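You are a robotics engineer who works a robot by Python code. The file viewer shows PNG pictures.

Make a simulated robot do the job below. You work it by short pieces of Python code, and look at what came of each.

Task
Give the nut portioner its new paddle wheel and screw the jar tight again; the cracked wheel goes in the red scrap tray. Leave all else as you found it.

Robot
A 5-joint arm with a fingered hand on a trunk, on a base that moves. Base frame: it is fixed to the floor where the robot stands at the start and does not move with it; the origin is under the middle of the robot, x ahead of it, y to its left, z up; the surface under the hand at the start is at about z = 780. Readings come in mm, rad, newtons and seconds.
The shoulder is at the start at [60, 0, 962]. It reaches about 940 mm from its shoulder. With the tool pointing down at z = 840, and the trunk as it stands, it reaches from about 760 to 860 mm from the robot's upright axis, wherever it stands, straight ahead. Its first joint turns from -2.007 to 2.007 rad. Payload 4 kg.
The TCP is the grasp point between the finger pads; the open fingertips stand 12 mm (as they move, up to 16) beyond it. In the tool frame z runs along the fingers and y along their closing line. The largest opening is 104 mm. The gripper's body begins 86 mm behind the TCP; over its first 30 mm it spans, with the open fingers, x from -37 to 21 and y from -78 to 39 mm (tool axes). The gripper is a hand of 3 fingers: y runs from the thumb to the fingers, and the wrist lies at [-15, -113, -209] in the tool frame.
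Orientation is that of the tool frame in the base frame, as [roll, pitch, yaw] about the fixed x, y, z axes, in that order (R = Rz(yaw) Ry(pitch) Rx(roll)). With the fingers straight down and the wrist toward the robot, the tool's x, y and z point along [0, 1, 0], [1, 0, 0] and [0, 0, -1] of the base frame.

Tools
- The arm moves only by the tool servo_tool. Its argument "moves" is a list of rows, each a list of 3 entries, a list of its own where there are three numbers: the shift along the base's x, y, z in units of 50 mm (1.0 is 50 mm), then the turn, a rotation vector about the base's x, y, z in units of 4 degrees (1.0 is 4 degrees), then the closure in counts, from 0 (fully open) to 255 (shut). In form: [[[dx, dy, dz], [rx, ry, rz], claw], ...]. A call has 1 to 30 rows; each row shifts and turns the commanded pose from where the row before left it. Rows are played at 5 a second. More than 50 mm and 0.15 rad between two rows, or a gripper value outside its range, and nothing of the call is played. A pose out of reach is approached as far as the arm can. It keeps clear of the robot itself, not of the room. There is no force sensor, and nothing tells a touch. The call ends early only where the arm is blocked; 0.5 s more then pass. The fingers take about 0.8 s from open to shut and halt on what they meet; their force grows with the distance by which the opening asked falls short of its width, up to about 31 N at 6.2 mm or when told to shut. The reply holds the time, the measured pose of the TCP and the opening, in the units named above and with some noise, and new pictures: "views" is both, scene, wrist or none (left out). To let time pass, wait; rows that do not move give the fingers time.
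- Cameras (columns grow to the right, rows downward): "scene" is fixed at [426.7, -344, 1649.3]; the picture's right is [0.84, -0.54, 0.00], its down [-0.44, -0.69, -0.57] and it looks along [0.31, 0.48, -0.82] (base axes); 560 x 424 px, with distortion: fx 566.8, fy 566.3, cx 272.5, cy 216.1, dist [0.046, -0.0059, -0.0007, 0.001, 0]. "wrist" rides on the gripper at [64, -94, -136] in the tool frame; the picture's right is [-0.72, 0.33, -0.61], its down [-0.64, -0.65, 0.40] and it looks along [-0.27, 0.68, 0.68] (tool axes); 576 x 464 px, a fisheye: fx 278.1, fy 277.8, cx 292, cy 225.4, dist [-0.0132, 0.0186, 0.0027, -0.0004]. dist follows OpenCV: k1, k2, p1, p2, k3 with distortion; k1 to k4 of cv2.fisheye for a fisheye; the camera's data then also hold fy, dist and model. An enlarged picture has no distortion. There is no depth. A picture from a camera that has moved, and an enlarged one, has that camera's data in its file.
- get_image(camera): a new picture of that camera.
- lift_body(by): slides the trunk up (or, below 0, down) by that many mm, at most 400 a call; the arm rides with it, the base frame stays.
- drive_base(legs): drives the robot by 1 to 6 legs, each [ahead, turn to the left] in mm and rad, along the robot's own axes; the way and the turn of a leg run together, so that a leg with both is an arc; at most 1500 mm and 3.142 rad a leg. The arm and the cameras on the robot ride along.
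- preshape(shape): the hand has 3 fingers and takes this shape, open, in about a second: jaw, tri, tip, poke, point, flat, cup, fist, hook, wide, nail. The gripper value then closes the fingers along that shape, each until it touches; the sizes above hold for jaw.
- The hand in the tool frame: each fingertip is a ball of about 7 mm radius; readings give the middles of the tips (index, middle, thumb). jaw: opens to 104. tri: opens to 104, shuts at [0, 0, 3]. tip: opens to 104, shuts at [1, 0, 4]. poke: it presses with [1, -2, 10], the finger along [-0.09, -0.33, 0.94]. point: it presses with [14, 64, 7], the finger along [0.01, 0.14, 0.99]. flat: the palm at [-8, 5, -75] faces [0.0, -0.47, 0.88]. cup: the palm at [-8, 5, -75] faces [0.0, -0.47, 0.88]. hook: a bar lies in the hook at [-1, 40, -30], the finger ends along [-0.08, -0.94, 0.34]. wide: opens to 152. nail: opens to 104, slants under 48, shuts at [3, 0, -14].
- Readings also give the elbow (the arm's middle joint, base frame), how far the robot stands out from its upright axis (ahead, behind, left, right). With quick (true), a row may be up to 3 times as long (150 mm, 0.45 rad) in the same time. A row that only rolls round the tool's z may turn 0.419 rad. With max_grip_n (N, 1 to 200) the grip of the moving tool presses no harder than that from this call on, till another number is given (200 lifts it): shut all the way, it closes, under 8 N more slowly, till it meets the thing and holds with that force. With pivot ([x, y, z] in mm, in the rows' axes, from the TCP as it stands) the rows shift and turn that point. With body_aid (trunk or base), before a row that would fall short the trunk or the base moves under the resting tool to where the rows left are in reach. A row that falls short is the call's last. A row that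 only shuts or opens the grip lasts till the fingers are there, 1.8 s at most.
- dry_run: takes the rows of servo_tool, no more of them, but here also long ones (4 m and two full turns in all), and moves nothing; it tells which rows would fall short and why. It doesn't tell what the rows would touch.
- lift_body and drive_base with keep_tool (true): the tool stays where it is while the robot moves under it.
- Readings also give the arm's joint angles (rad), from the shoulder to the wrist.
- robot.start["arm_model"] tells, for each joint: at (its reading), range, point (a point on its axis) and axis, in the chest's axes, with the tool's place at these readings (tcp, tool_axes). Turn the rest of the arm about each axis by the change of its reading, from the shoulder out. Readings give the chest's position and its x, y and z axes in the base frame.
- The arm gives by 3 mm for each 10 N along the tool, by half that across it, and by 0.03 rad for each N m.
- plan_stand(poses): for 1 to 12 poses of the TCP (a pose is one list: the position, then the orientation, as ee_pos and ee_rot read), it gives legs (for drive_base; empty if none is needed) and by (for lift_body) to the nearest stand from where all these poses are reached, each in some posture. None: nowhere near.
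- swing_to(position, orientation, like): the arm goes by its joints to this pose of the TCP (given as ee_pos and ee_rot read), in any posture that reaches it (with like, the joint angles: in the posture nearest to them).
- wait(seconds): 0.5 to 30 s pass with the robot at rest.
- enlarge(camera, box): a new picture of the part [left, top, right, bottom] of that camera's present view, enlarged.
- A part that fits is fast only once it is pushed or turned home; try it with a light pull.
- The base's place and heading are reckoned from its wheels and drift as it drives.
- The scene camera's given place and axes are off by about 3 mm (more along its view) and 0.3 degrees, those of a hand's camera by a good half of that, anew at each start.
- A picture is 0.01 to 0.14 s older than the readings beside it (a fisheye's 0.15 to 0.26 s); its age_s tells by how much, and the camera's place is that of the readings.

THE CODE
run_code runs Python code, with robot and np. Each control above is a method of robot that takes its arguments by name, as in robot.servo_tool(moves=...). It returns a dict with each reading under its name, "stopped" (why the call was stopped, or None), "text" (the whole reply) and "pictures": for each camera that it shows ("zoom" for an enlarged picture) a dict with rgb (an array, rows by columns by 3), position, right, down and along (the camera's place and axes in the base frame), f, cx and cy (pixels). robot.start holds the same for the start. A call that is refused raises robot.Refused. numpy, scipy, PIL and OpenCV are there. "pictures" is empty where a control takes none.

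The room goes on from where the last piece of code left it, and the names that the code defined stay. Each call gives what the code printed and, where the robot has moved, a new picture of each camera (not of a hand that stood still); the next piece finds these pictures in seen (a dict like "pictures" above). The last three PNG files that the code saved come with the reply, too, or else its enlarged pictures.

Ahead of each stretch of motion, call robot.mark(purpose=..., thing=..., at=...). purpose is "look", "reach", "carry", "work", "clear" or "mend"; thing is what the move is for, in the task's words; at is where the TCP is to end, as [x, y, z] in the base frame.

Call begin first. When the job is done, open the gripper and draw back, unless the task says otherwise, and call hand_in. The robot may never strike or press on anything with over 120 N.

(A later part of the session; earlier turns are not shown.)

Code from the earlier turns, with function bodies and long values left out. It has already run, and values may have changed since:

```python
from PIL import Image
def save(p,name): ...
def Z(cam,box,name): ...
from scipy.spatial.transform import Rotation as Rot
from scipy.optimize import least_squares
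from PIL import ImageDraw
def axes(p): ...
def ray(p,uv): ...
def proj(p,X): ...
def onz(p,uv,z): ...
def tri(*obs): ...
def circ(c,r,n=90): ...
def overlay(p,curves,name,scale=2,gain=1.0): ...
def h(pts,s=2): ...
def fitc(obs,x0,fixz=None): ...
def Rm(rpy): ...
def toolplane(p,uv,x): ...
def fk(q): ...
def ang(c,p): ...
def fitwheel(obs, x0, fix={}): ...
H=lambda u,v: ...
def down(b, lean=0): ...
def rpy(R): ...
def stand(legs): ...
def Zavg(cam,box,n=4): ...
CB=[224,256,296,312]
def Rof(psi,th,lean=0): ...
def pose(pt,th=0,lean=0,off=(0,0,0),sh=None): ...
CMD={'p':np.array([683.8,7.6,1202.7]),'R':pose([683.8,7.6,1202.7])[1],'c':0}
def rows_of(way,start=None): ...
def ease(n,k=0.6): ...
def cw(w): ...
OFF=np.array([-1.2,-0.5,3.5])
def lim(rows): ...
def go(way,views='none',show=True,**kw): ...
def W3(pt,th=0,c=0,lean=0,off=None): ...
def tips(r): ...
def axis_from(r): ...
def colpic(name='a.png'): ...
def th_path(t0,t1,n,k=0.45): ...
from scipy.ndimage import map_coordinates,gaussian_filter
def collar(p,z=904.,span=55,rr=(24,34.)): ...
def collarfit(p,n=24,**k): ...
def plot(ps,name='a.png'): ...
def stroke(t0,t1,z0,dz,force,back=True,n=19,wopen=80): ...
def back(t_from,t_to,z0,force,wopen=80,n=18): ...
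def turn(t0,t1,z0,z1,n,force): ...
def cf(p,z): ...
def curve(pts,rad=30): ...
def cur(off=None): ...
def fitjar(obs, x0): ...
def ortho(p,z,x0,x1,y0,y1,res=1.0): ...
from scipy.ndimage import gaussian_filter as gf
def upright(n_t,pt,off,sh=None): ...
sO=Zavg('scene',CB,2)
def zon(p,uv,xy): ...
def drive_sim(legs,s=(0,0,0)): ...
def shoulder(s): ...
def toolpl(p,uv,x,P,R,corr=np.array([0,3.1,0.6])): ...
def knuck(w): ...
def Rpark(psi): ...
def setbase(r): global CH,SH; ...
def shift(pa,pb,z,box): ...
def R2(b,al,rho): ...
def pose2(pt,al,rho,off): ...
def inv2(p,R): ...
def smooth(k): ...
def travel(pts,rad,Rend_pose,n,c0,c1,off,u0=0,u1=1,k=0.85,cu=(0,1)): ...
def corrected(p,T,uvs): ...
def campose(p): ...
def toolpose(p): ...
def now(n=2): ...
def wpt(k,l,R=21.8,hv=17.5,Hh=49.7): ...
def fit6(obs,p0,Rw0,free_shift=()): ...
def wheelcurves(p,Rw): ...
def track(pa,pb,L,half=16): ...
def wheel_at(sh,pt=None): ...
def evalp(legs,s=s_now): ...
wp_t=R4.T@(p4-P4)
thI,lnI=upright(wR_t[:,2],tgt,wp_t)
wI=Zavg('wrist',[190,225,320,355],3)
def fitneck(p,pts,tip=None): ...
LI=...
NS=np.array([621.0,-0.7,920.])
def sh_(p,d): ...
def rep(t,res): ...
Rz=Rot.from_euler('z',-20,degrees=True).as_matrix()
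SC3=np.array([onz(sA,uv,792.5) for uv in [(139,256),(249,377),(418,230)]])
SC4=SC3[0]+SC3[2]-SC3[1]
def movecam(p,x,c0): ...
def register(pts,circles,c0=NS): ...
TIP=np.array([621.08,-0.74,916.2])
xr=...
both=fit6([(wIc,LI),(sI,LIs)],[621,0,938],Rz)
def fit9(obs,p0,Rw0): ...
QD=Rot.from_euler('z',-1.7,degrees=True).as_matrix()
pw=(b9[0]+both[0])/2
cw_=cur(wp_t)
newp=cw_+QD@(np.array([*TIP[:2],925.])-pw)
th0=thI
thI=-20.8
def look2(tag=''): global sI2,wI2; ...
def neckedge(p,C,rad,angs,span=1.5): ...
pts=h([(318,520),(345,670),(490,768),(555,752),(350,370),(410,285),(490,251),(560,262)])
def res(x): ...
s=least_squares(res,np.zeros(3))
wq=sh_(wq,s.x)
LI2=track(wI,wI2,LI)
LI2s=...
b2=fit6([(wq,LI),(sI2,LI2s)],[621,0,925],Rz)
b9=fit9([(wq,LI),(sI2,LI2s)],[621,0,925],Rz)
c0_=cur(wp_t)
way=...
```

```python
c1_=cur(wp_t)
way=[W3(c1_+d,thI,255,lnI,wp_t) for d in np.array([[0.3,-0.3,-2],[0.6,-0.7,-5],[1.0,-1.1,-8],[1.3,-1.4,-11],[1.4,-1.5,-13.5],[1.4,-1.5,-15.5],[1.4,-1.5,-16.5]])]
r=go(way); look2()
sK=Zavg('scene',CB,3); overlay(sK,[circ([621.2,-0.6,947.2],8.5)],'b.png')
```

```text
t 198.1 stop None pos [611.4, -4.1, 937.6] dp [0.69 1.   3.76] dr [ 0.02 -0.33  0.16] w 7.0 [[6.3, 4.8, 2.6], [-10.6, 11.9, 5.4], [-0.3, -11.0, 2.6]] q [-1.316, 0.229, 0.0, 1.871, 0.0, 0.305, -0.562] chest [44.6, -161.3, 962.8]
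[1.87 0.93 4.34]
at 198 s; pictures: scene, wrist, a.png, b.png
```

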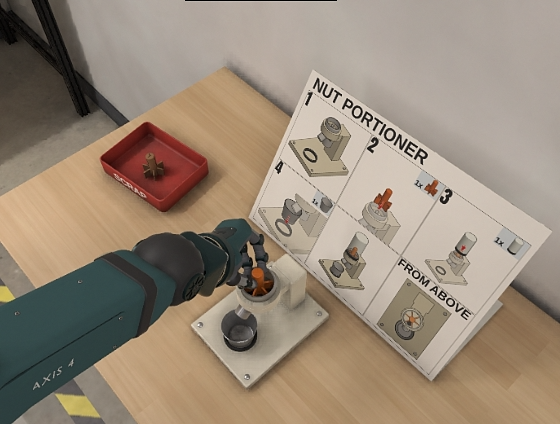

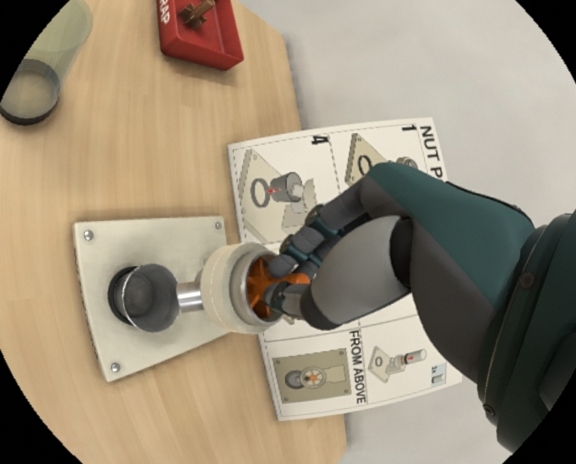

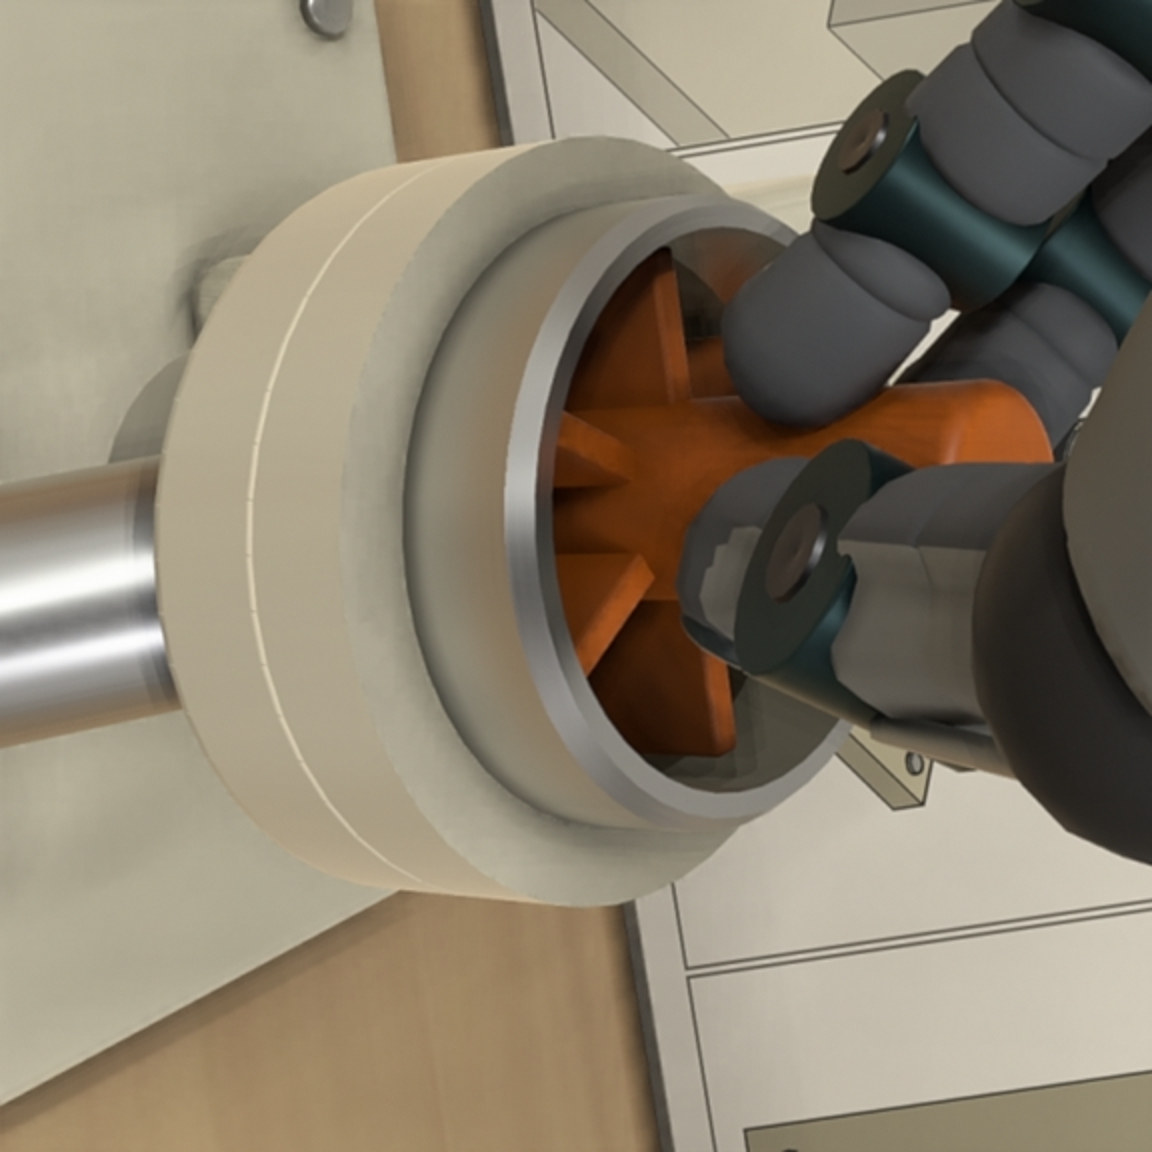

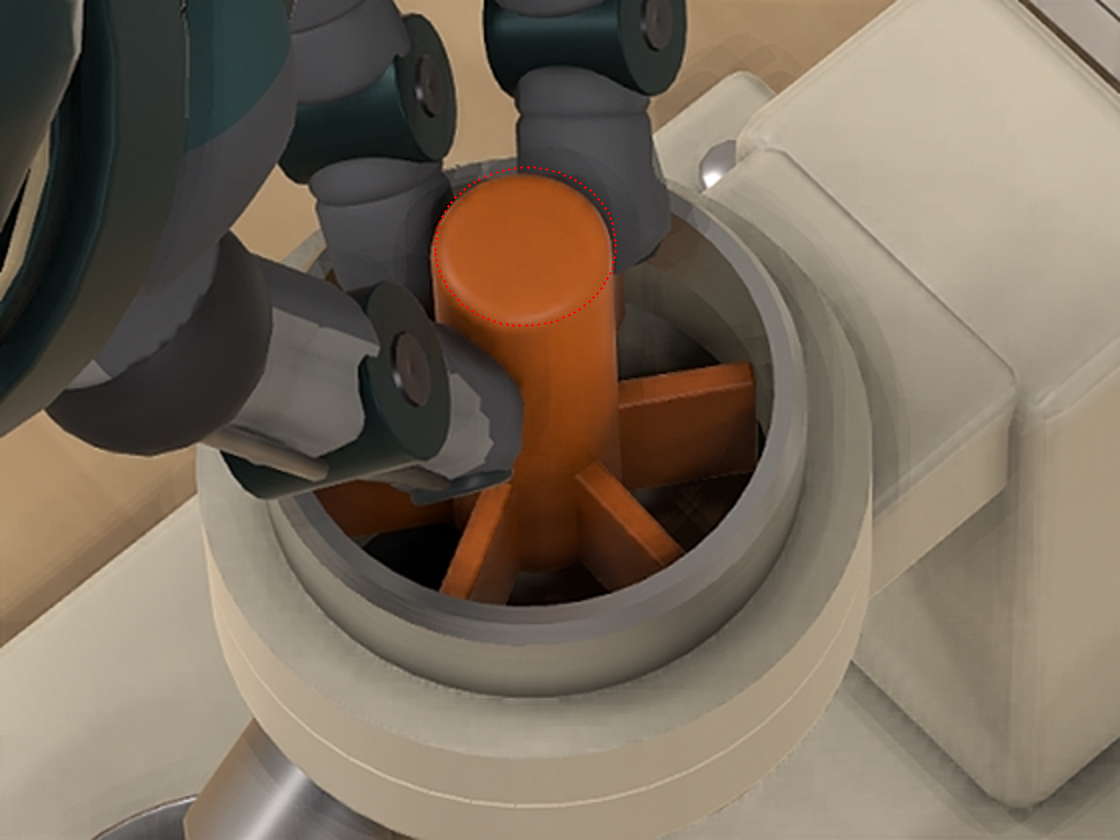

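```python
def crop(p,box,s=4):
    return Image.fromarray(np.clip(np.array(p['rgb'])*1.3,0,255).astype(np.uint8)).crop(box).resize(((box[2]-box[0])*s,(box[3]-box[1])*s),Image.BICUBIC)
def pair(ps,box,name,s=3):
    ims=[crop(p,box,s) for p in ps]; im=Image.new('RGB',(sum(i.width for i in ims),ims[0].height))
    x=0
    for i in ims: im.paste(i,(x,0));x+=i.width
    d=ImageDraw.Draw(im)
    for y in range(0,im.height,60): d.line([(0,y),(im.width,y)],fill=(0,255,255))
    im.save(name)
pair([sO,sK],(205,75,395,310),'a.png')
```

```text
at 198 s; pictures: a.png
```

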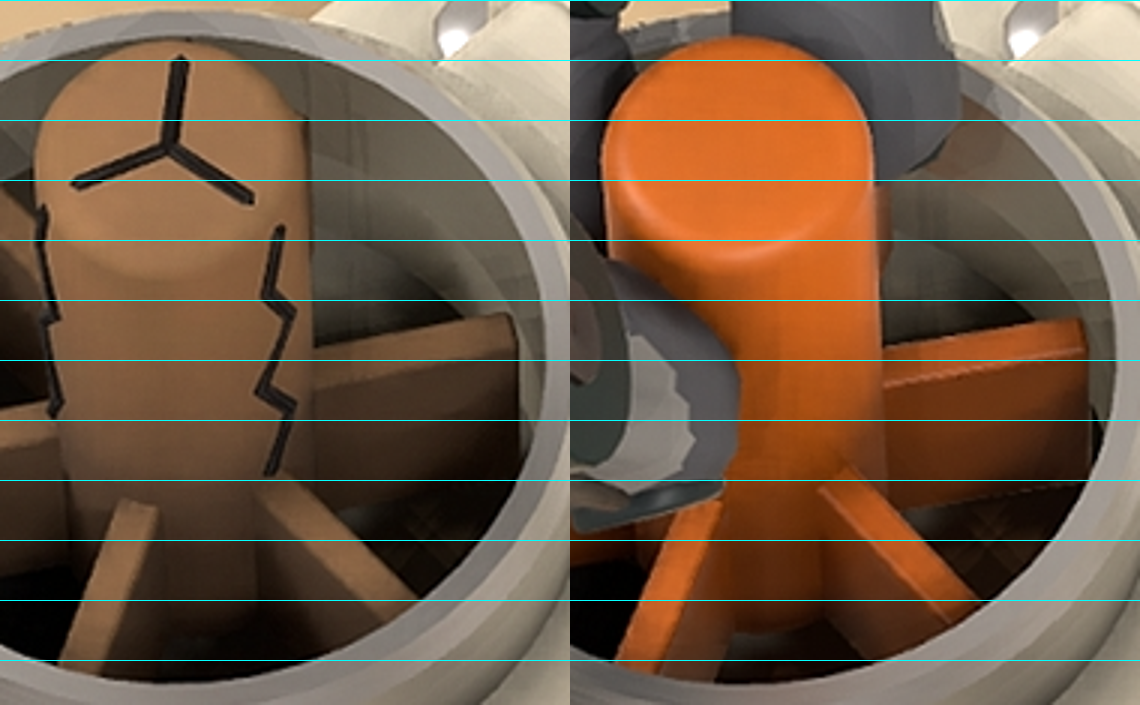

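```python
c2_=cur(wp_t)
r=go([W3(c2_+[0,0,d],thI,255,lnI,wp_t) for d in (-1,-2.5,-3.5,-3.5)],max_grip_n=22)
sK2=Zavg('scene',CB,3)
r=go([W3(c2_+[0,0,d],thI,255,lnI,wp_t) for d in (-1,2,4,5.5,5.5)])
sK3=Zavg('scene',CB,3)
pair([sO,sK2,sK3],(205,75,395,310),'a.png',s=2)
```

```text
t 199.0 stop None pos [610.2, -3.4, 936.9] dp [-0.51  1.7   6.56] dr [ 0.05 -0.44  0.25] w 7.0 [[6.0, 5.6, 2.0], [-11.7, 11.1, 3.8], [-0.3, -11.0, 2.6]] q [-1.318, 0.23, 0.0, 1.874, 0.0, 0.297, -0.562] chest [44.1, -162.0, 961.9]
t 200.5 stop None pos [610.3, -4.1, 940.3] dp [-0.41  1.    0.96] dr [-0.1  -0.06  0.11] w 6.2 [[6.4, 4.4, 2.5], [-11.1, 10.7, 5.2], [0.4, -10.9, 2.8]] q [-1.316, 0.227, 0.0, 1.864, 0.0, 0.318, -0.562] chest [45.3, -160.3, 961.8]
at 200 s; pictures: scene, wrist, a.png
```

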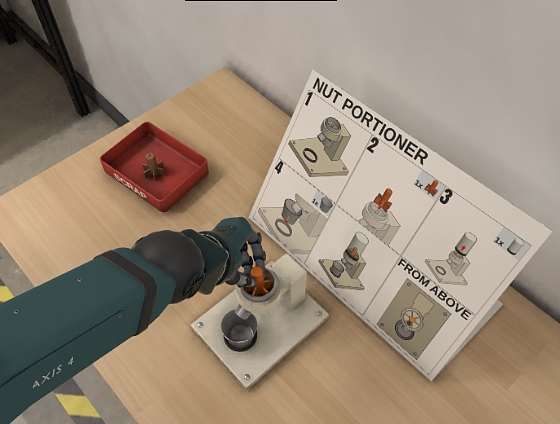

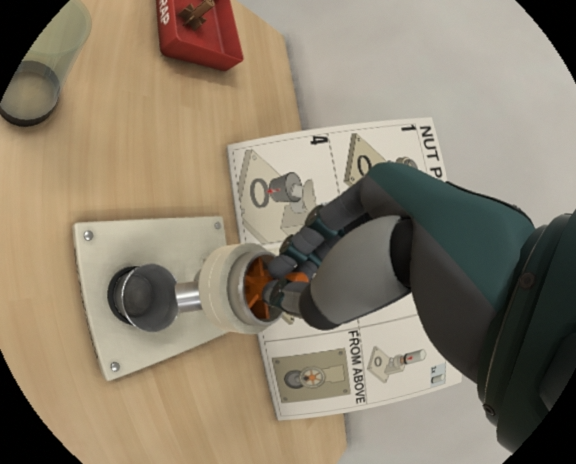

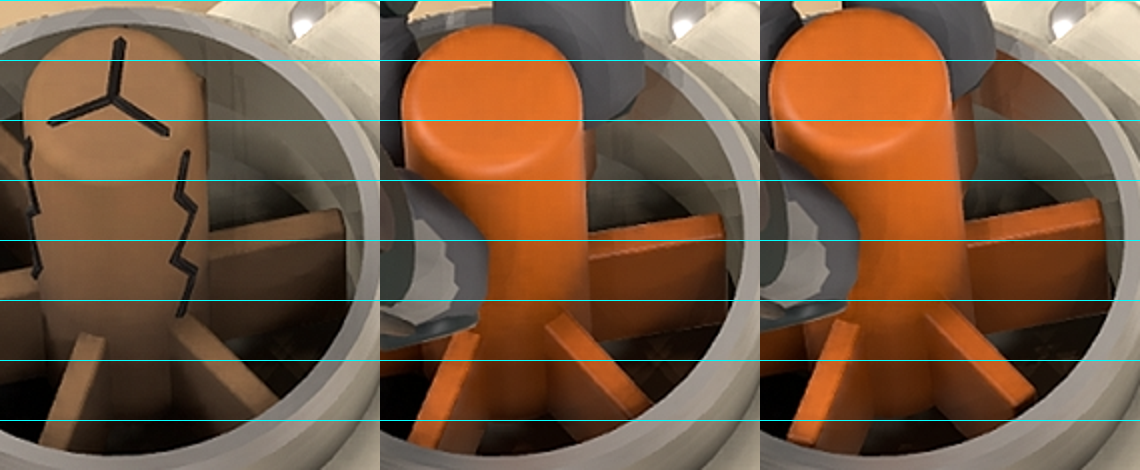

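```python
robot.mark(purpose='work',thing='new paddle wheel',at=(CMD['p']+[0,0,-5]).tolist())
st=cur(wp_t); top=c0_+[0.8,1.0,-4]
r=go([W3(st+(top-st)*s,thI,255,lnI,wp_t) for s in ease(5,0.8)]); look2()
```

```text
t 201.8 stop None pos [610.0, -4.4, 961.4] dp [ 0.7  -0.69  0.06] dr [ 0.06 -0.13  0.05] w 6.2 [[6.4, 4.4, 2.5], [-10.1, 12.6, 5.2], [1.4, -10.8, 2.7]] q [-1.319, 0.199, 0.0, 1.834, 0.0, 0.374, -0.56] chest [45.3, -160.4, 961.8]
[1.42 1.17 0.34]
at 202 s; pictures: scene, wrist, a.png, b.png
```

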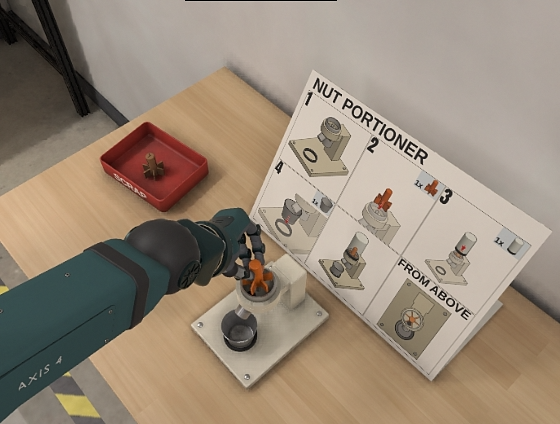

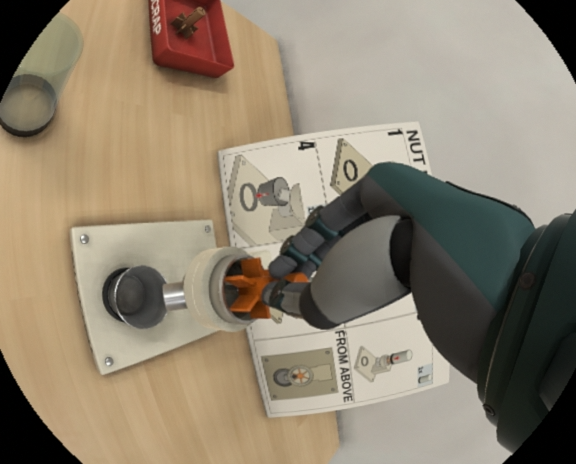

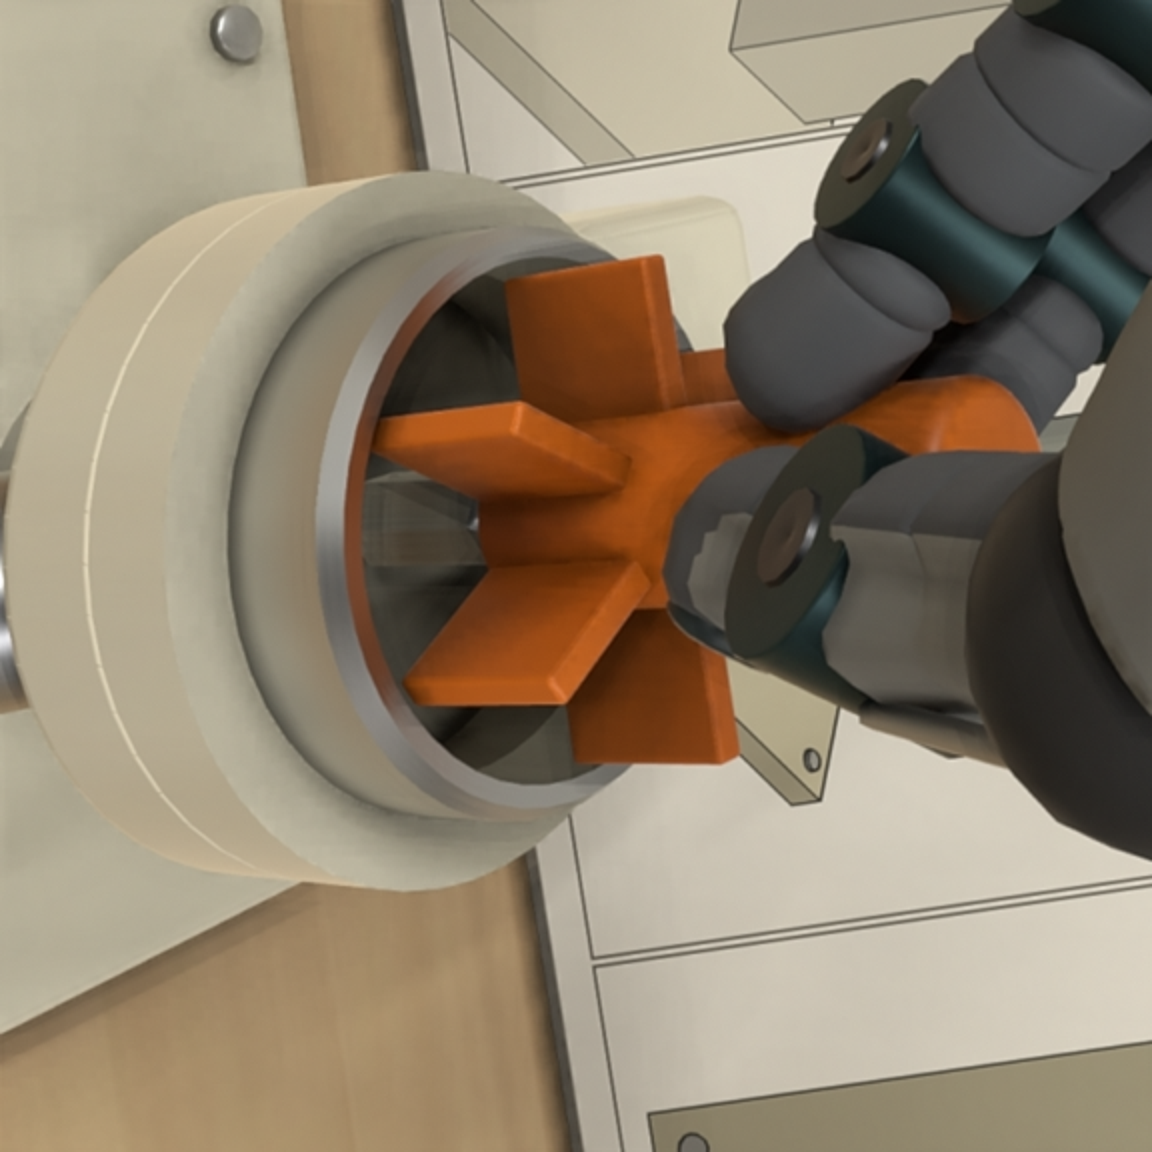

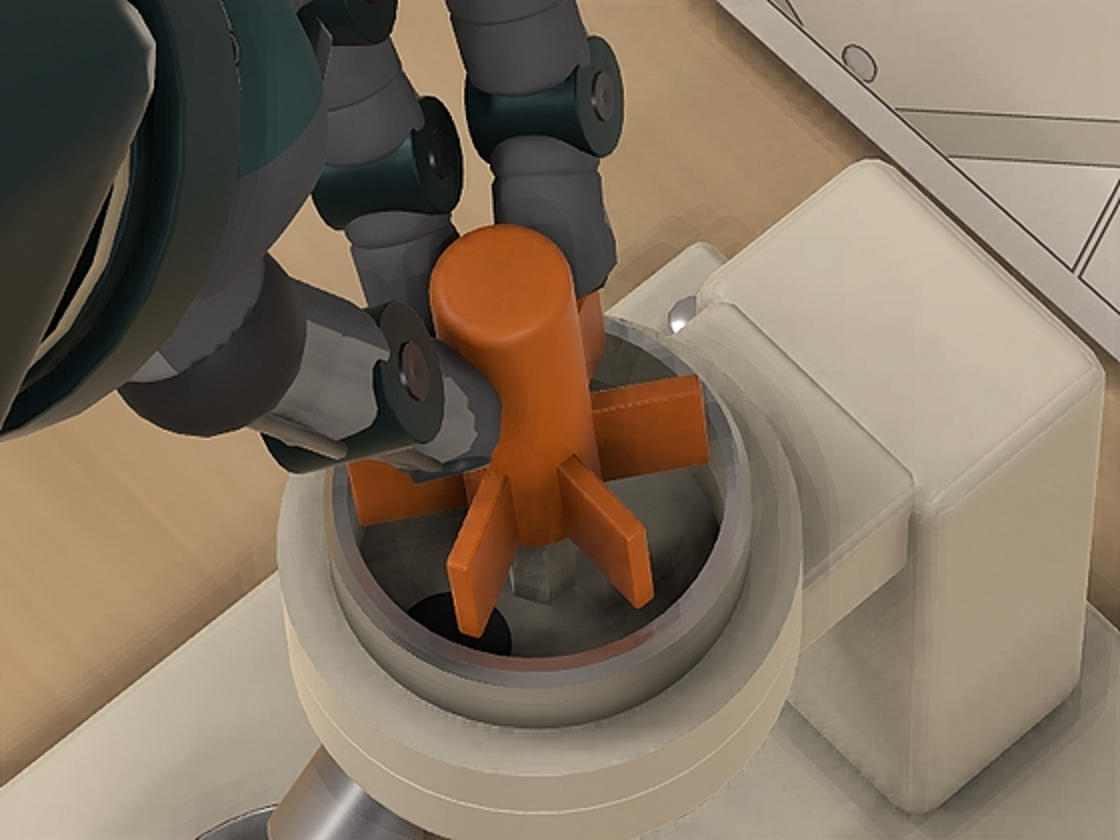

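```python
seat=c2_+[0.9,-0.7,3.0]; st=cur(wp_t); print(st,seat)
way=[]
for z in (-1,-3.5,-7,-11,-15,-19,-22,-24):
    k=np.clip((-z-9)/13,0,1); xy=(st+[0.6,-0.5,0])*(1-k)+seat*k; way.append(W3([xy[0],xy[1],st[2]+z],thI,255,lnI,wp_t))
r=go(way)
sK4=Zavg('scene',CB,2)
pair([sO,sK2,sK4],(205,75,395,310),'a.png',s=2); print(cur(wp_t))
```

```text
[612.56  -8.92 923.02] [614.86 -11.02 898.52]
t 203.7 stop None pos [611.8, -5.1, 939.0] dp [0.18 0.69 1.66] dr [-0.14 -0.02  0.13] w 6.2 [[6.4, 4.4, 2.5], [-10.1, 12.6, 5.2], [1.4, -10.8, 2.7]] q [-1.316, 0.23, 0.0, 1.864, 0.0, 0.314, -0.562] chest [45.2, -160.4, 961.9]
[614.86 -11.02 899.02]
at 204 s; pictures: scene, wrist, a.png
```

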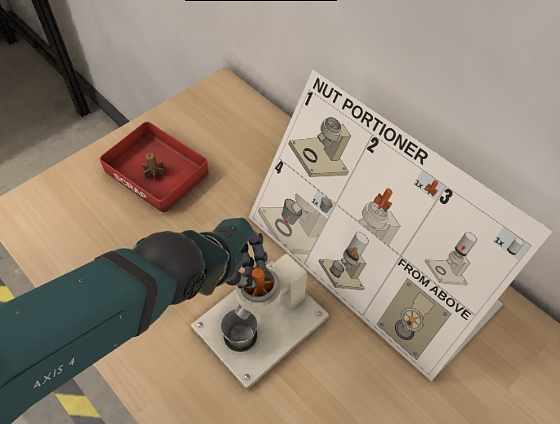

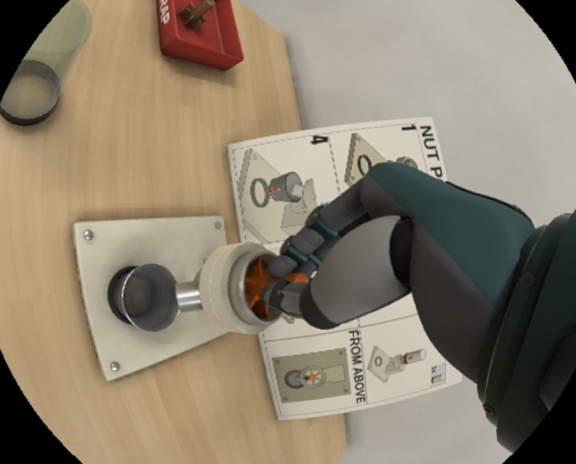

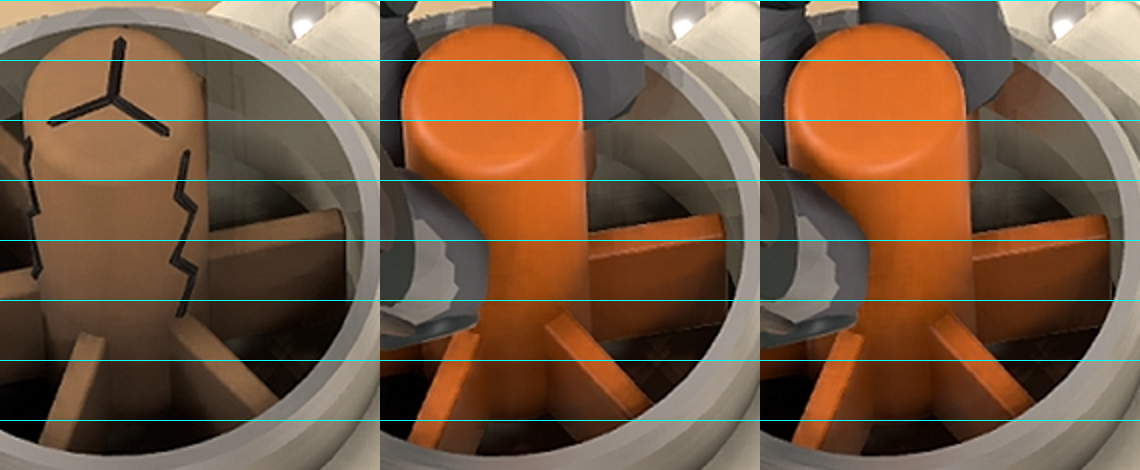

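```python
c3_=cur(wp_t)
r=go([W3(c3_+[0,0,d],thI,255,lnI,wp_t) for d in (-1.5,-4.5,-7.5,-10,-10.5)],max_grip_n=30)
sK5=Zavg('scene',CB,2)
r=go([W3(c3_+[0,0,d],thI,255,lnI,wp_t) for d in (-8,-4,-1,0.3,0.8)])
sK6=Zavg('scene',CB,2)
pair([sK4,sK5,sK6],(205,75,395,310),'a.png',s=2)
```

```text
t 205.2 stop None pos [609.1, -3.3, 935.2] dp [-2.52  2.49  8.36] dr [-0.1  -0.45  0.37] w 5.0 [[5.9, -0.5, 0.8], [-13.4, 10.4, 4.0], [0.8, -8.2, 1.0]] q [-1.318, 0.234, 0.0, 1.876, 0.0, 0.293, -0.564] chest [44.0, -160.6, 962.5]
t 206.7 stop None pos [610.5, -3.0, 938.7] dp [-1.12  2.79  0.56] dr [-0.18  0.09  0.32] w 1.1 [[4.9, -0.2, 0.6], [-6.6, 10.9, 5.8], [0.7, -7.7, 2.5]] q [-1.318, 0.229, 0.0, 1.866, 0.0, 0.318, -0.562] chest [44.8, -160.1, 962.1]
at 207 s; pictures: scene, wrist, a.png
```

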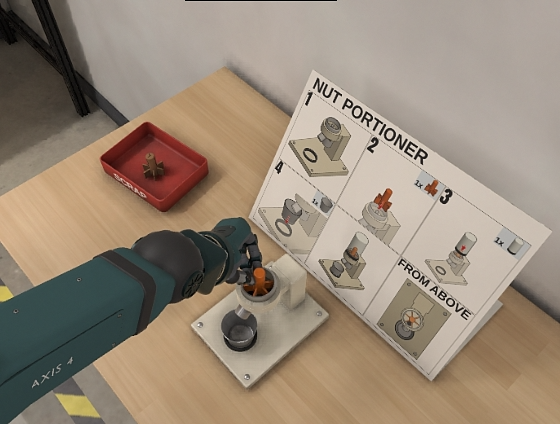

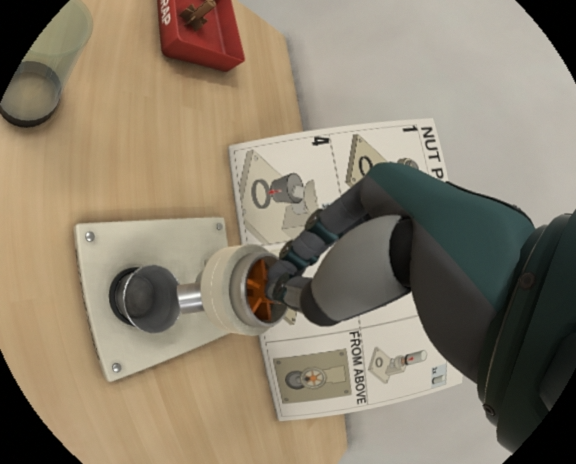

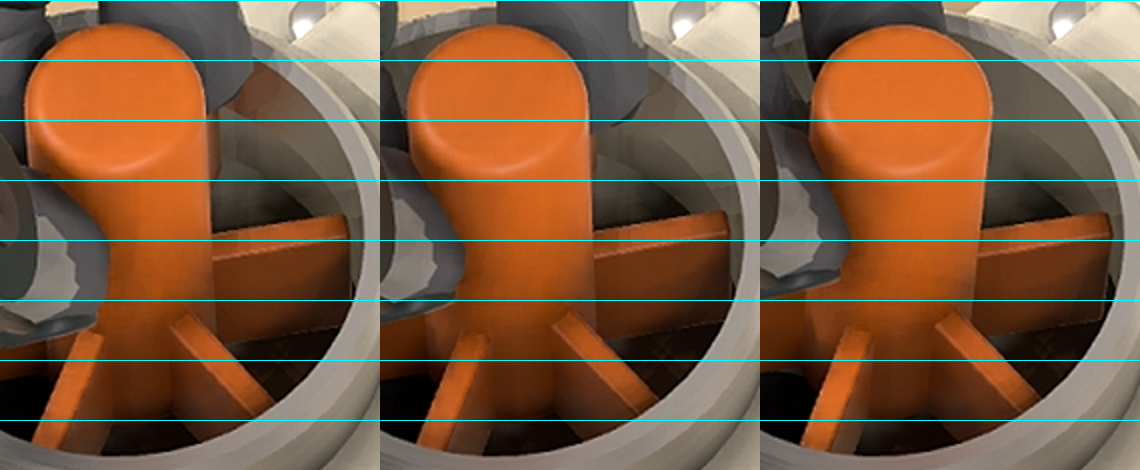

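```python
sJar2=Zavg('scene',[70,235,160,325],2)
JT=np.array([451.,161.]); JTr=np.array([616.,-10.])+QD[:2,:2]@(JT-NS[:2]); print(JTr)
robot.mark(purpose='clear',thing='new paddle wheel',at=(CMD['p']+[0,0,45]).tolist())
r=go([(CMD['p'],CMD['R'],cw(34))])
robot.mark(purpose='reach',thing='jar',at=[*JTr.tolist(),868])
st=cur(OFF); pre=np.array([*JTr,915.])
way=travel([st+[-3,2,62],[*JTr,965],pre],[30,40],pose(pre,0,0,OFF),13,cw(34),cw(86),OFF,0.1,0.9,cu=(0.1,0.75))
r=go(way)
sK7=Zavg('scene',CB,3); pair([sO,sK7],(205,75,395,310),'a.png',s=3)
wJ2=Zavg('wrist',[170,215,340,385],2); overlay(wJ2,[circ([*JTr,780],30.8),circ([*JTr,883],30.3)],'b.png')
```

```text
[450.87 156.67]
t 208.1 stop None pos [612.3, -4.9, 939.8] dp [0.68 0.89 1.66] dr [-0.18 -0.14  0.09] w 33.1 [[5.2, 25.0, 3.5], [-10.7, 24.9, 4.3], [0.2, -24.6, 2.8]] q [-1.316, 0.229, 0.0, 1.864, 0.0, 0.316, -0.564] chest [45.1, -160.6, 962.1]
L 317 [42.05 32.02] [37.    0.01] (np.float64(35.86086037501299), np.float64(0.06761666866326513)) every row is in reach
fingertips at the last pose, as now bent (base frame): [[463.0, 179.0, 915.0], [476.0, 167.0, 915.0], [432.0, 141.0, 916.0]]
t 211.2 stop None pos [450.4, 158.8, 918.1] dp [-0.02  0.91 -0.4 ] dr [0.02 0.07 0.  ] w 89.0 [[6.1, 49.8, 3.8], [-11.1, 50.2, 3.8], [-0.9, -51.5, 3.2]] q [-1.691, 0.161, 0.0, 1.99, 0.0, 0.346, 0.002] chest [45.1, -160.6, 962.1]
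at 211 s; pictures: scene, wrist, a.png, b.png
```

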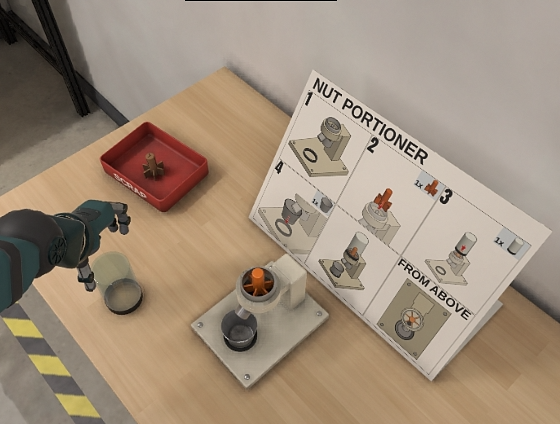

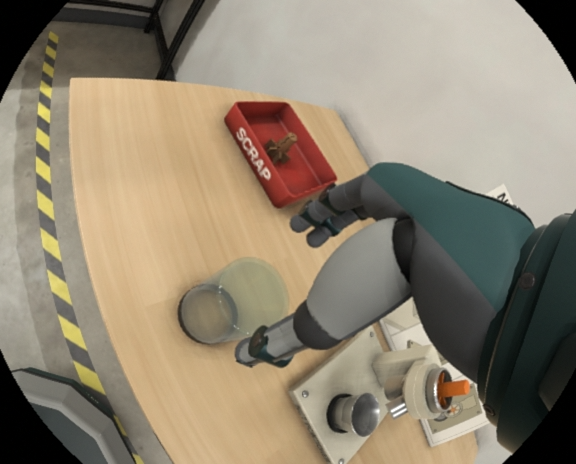

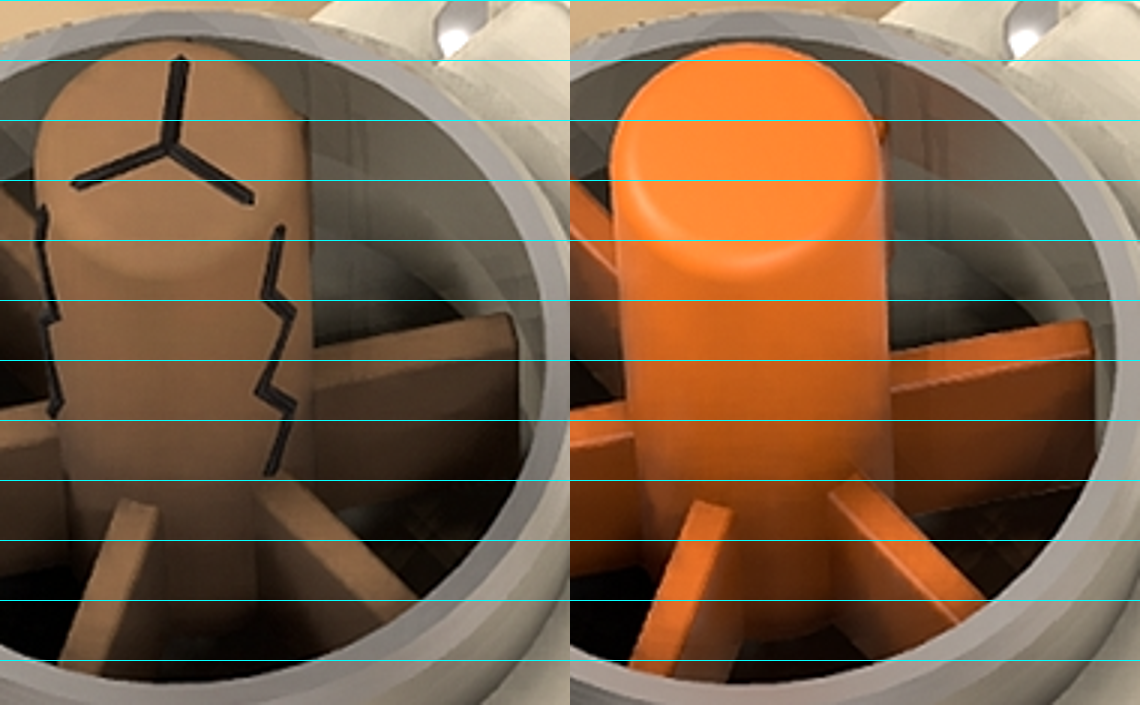

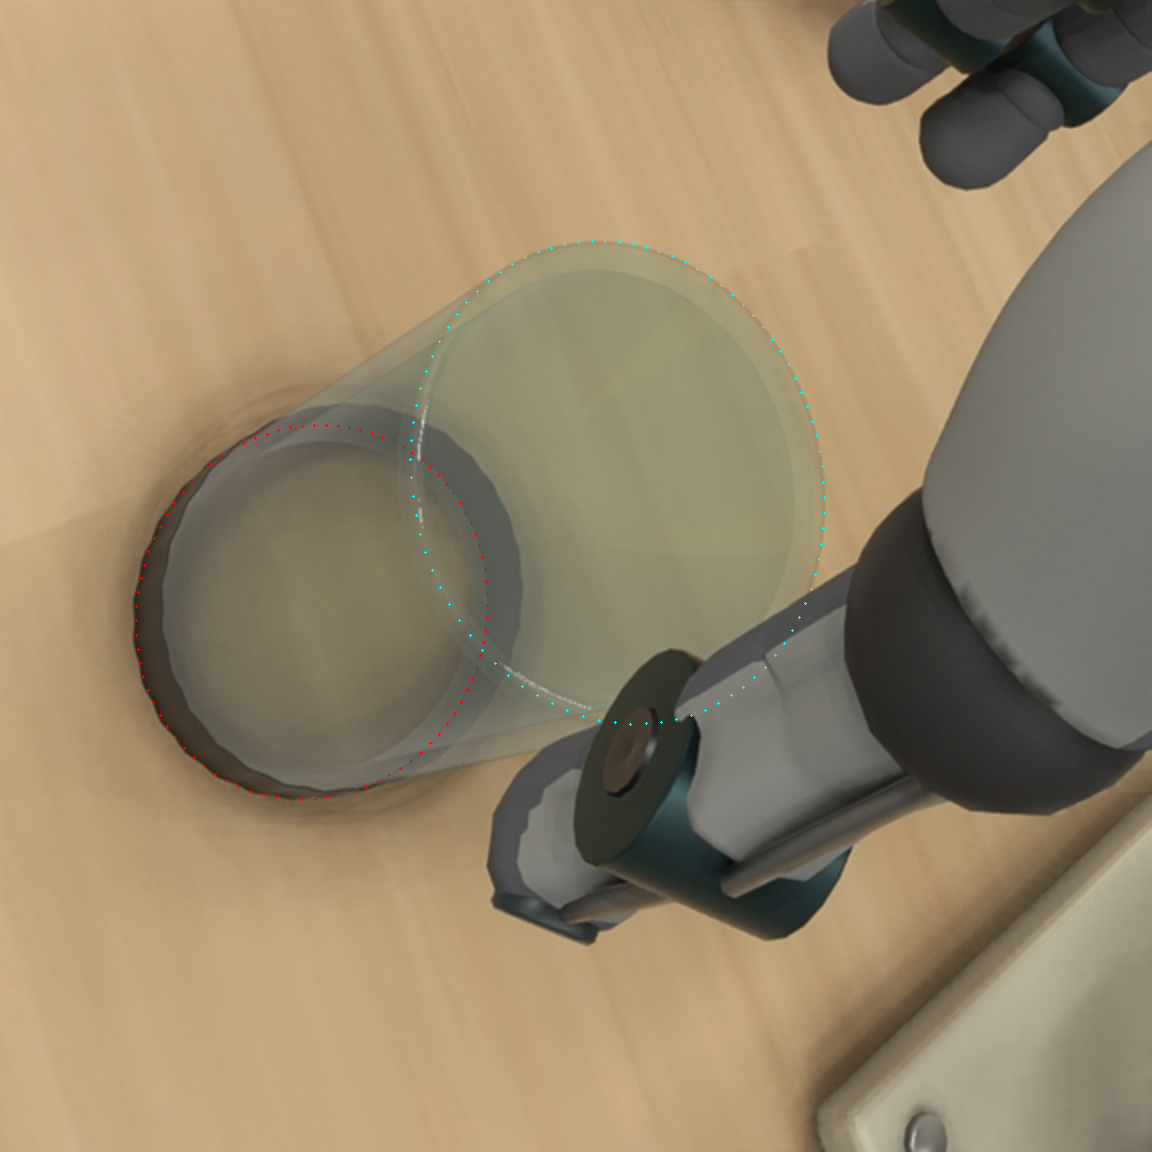

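```python
Pj,Rj=toolpose(wJ2); d=Pj-CMD['p']; print(d)
g=np.array([*(JTr-0.5*d[:2]+0.9*Rj[:2,0]),864.]); print(g)
st=cur(OFF)
way=[W3(st+(g-st)*s,0,cw(86-6*s)) for s in ease(5,0.8)]+[W3(g,0,255)]
r=go(way,max_grip_n=14)
MCr=np.array([616.5,-10.])
robot.mark(purpose='carry',thing='jar',at=[616.5,-9,999])
endp=np.array([*MCr,1046.])   # collar rim 84 below: about 962, over the hub
way=travel([g+[0,0,120],[545,65,1058],endp+[0,0,8],endp],[70,50,8],pose(endp,0,0,OFF),17,255,255,OFF)
r=go(way)
wJ3=Zavg('wrist',[170,215,340,385],2); sJ3=Zavg('scene',[220,215,300,312],2)
overlay(wJ3,[],'a.png');overlay(sJ3,[],'b.png')
```

```text
[ 1.2   2.38 -0.43]
[449.66 156.14 864.  ]
t 214.3 stop None pos [447.8, 156.9, 867.1] dp [-1.4  -0.46 -0.4 ] dr [ 0.1   0.14 -0.05] w 53.6 [[6.3, 32.1, 4.3], [-11.0, 31.4, 4.3], [0.7, -36.8, 2.5]] q [-1.691, 0.234, 0.0, 2.058, 0.0, 0.206, 0.002] chest [45.1, -160.6, 962.1]
L 365 [37.    0.01] [37.    0.01] (np.float64(31.875635748340088), np.float64(0.05163741490807698)) every row is in reach
fingertips at the last pose, as now bent (base frame): [[645.0, 7.0, 1046.0], [650.0, -9.0, 1046.0], [582.0, -21.0, 1047.0]]
t 218.0 stop None pos [617.4, -8.2, 1049.7] dp [0.82 0.5  0.2 ] dr [-0.08  0.25  0.  ] w 51.3 [[7.4, 30.5, 4.0], [-11.0, 31.4, 4.3], [0.7, -36.8, 2.5]] q [-1.271, 0.199, 0.0, 1.552, 0.0, 0.747, 0.0] chest [45.2, -160.6, 962.1]
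at 218 s; pictures: scene, wrist, a.png, b.png
```

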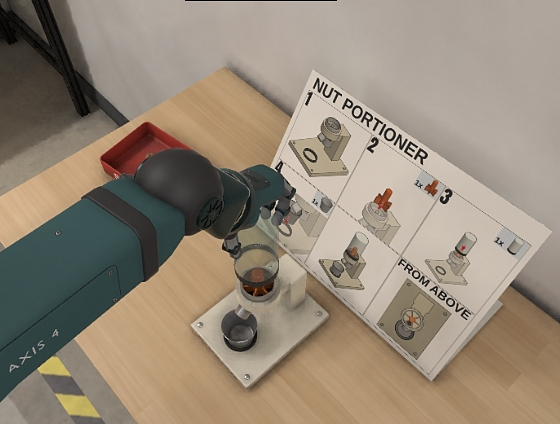

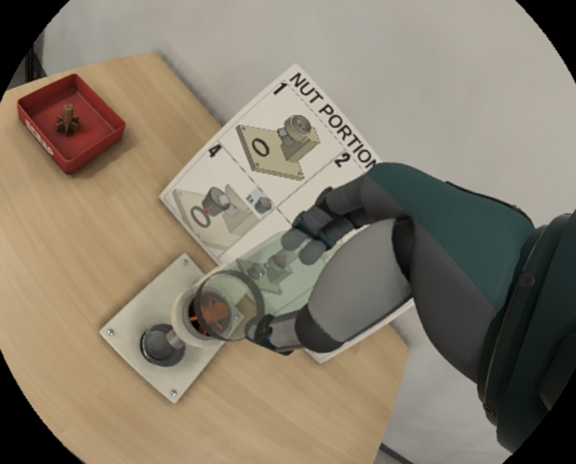

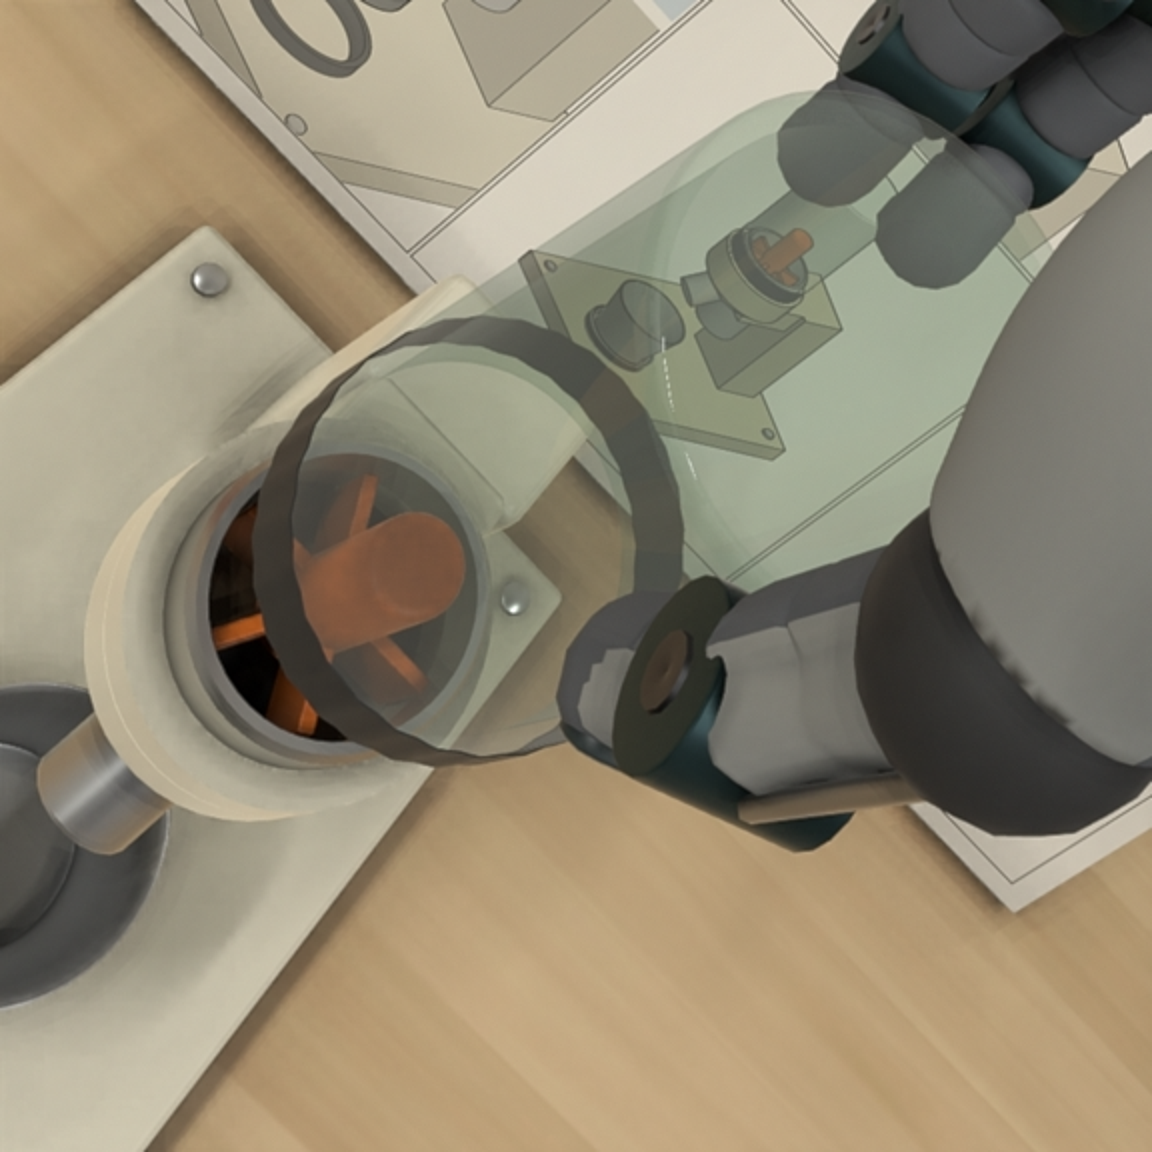

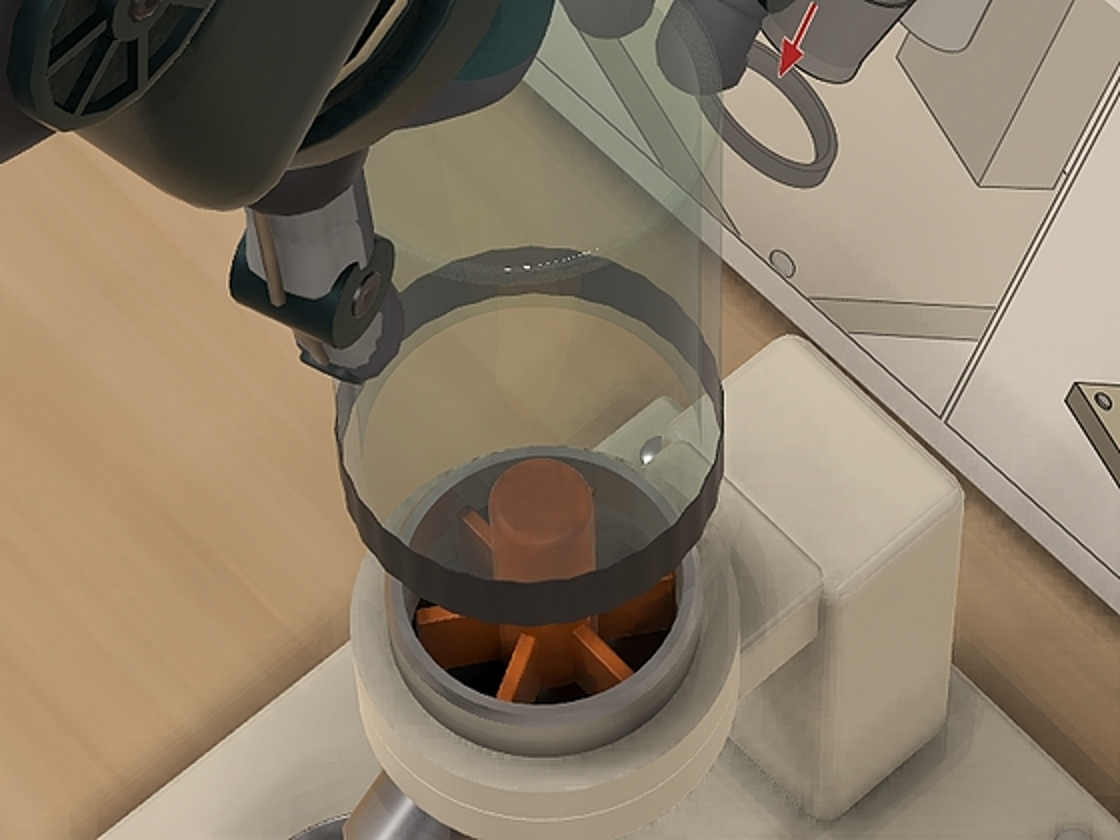

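```python
HUB=np.array([621.2,-0.6,947.2])
xr3,e=register([(wJ3,H(208,280),SC4,0.5),(wJ3,H(514,598),SC3[2],0.5),(wJ3,H(416,562),HUB,1)],[(wJ3,h([(209,610),(235,693),(330,740),(225,533),(478,590)]),NS,23.5)])
print(xr3[:3],np.degrees(xr3[3:]),e); wq=movecam(wJ3,xr3,NS)
ow=[(wq,0,30.8,h([(253,560),(270,660),(330,733),(420,765),(280,445)])),(wq,14.7,30.8,h([(293,520),(310,620),(370,710),(450,752),(500,317),(600,358),(665,450),(683,550)])),(wq,103,30.3,h([(820,91),(740,123)]))]
os_=[(sJ3,0,30.8,h([(540,625),(440,604),(370,548),(640,598),(705,525)])),(sJ3,14.7,30.8,h([(540,581),(440,560),(360,498),(640,553),(700,490),(535,246),(430,274),(630,266),(700,333)]))]
xj,e=fitjar(ow+os_,[621,0,962,0,0]);print(xj[:3]-NS,xj[3:],e); xw,e=fitjar(ow,[621,0,962,0,0]);print(xw[:3]-NS,xw[3:],e)
def jarcurves(x):
    R=Rot.from_rotvec([x[3],x[4],0],degrees=True).as_matrix(); return [x[:3]+circ([0,0,hh],rr)@R.T for hh,rr in ((0,30.8),(14.7,30.8),(103,30.3))]
overlay(wq,jarcurves(xj)+[circ(NS,23.5)],'a.png');overlay(sJ3,jarcurves(xj)+[circ(NS,23.5)],'b.png')
```

```text
[ 2.32 10.49  1.4 ] [-0.02  0.12  1.46] 0.16092721686014042
[-0.74 -0.08 42.5 ] [-0.07  0.65] 0.48589195687233727
[-1.55  0.68 44.72] [0.57 1.12] 0.2641021502635061
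at 218 s; pictures: a.png, b.png
```

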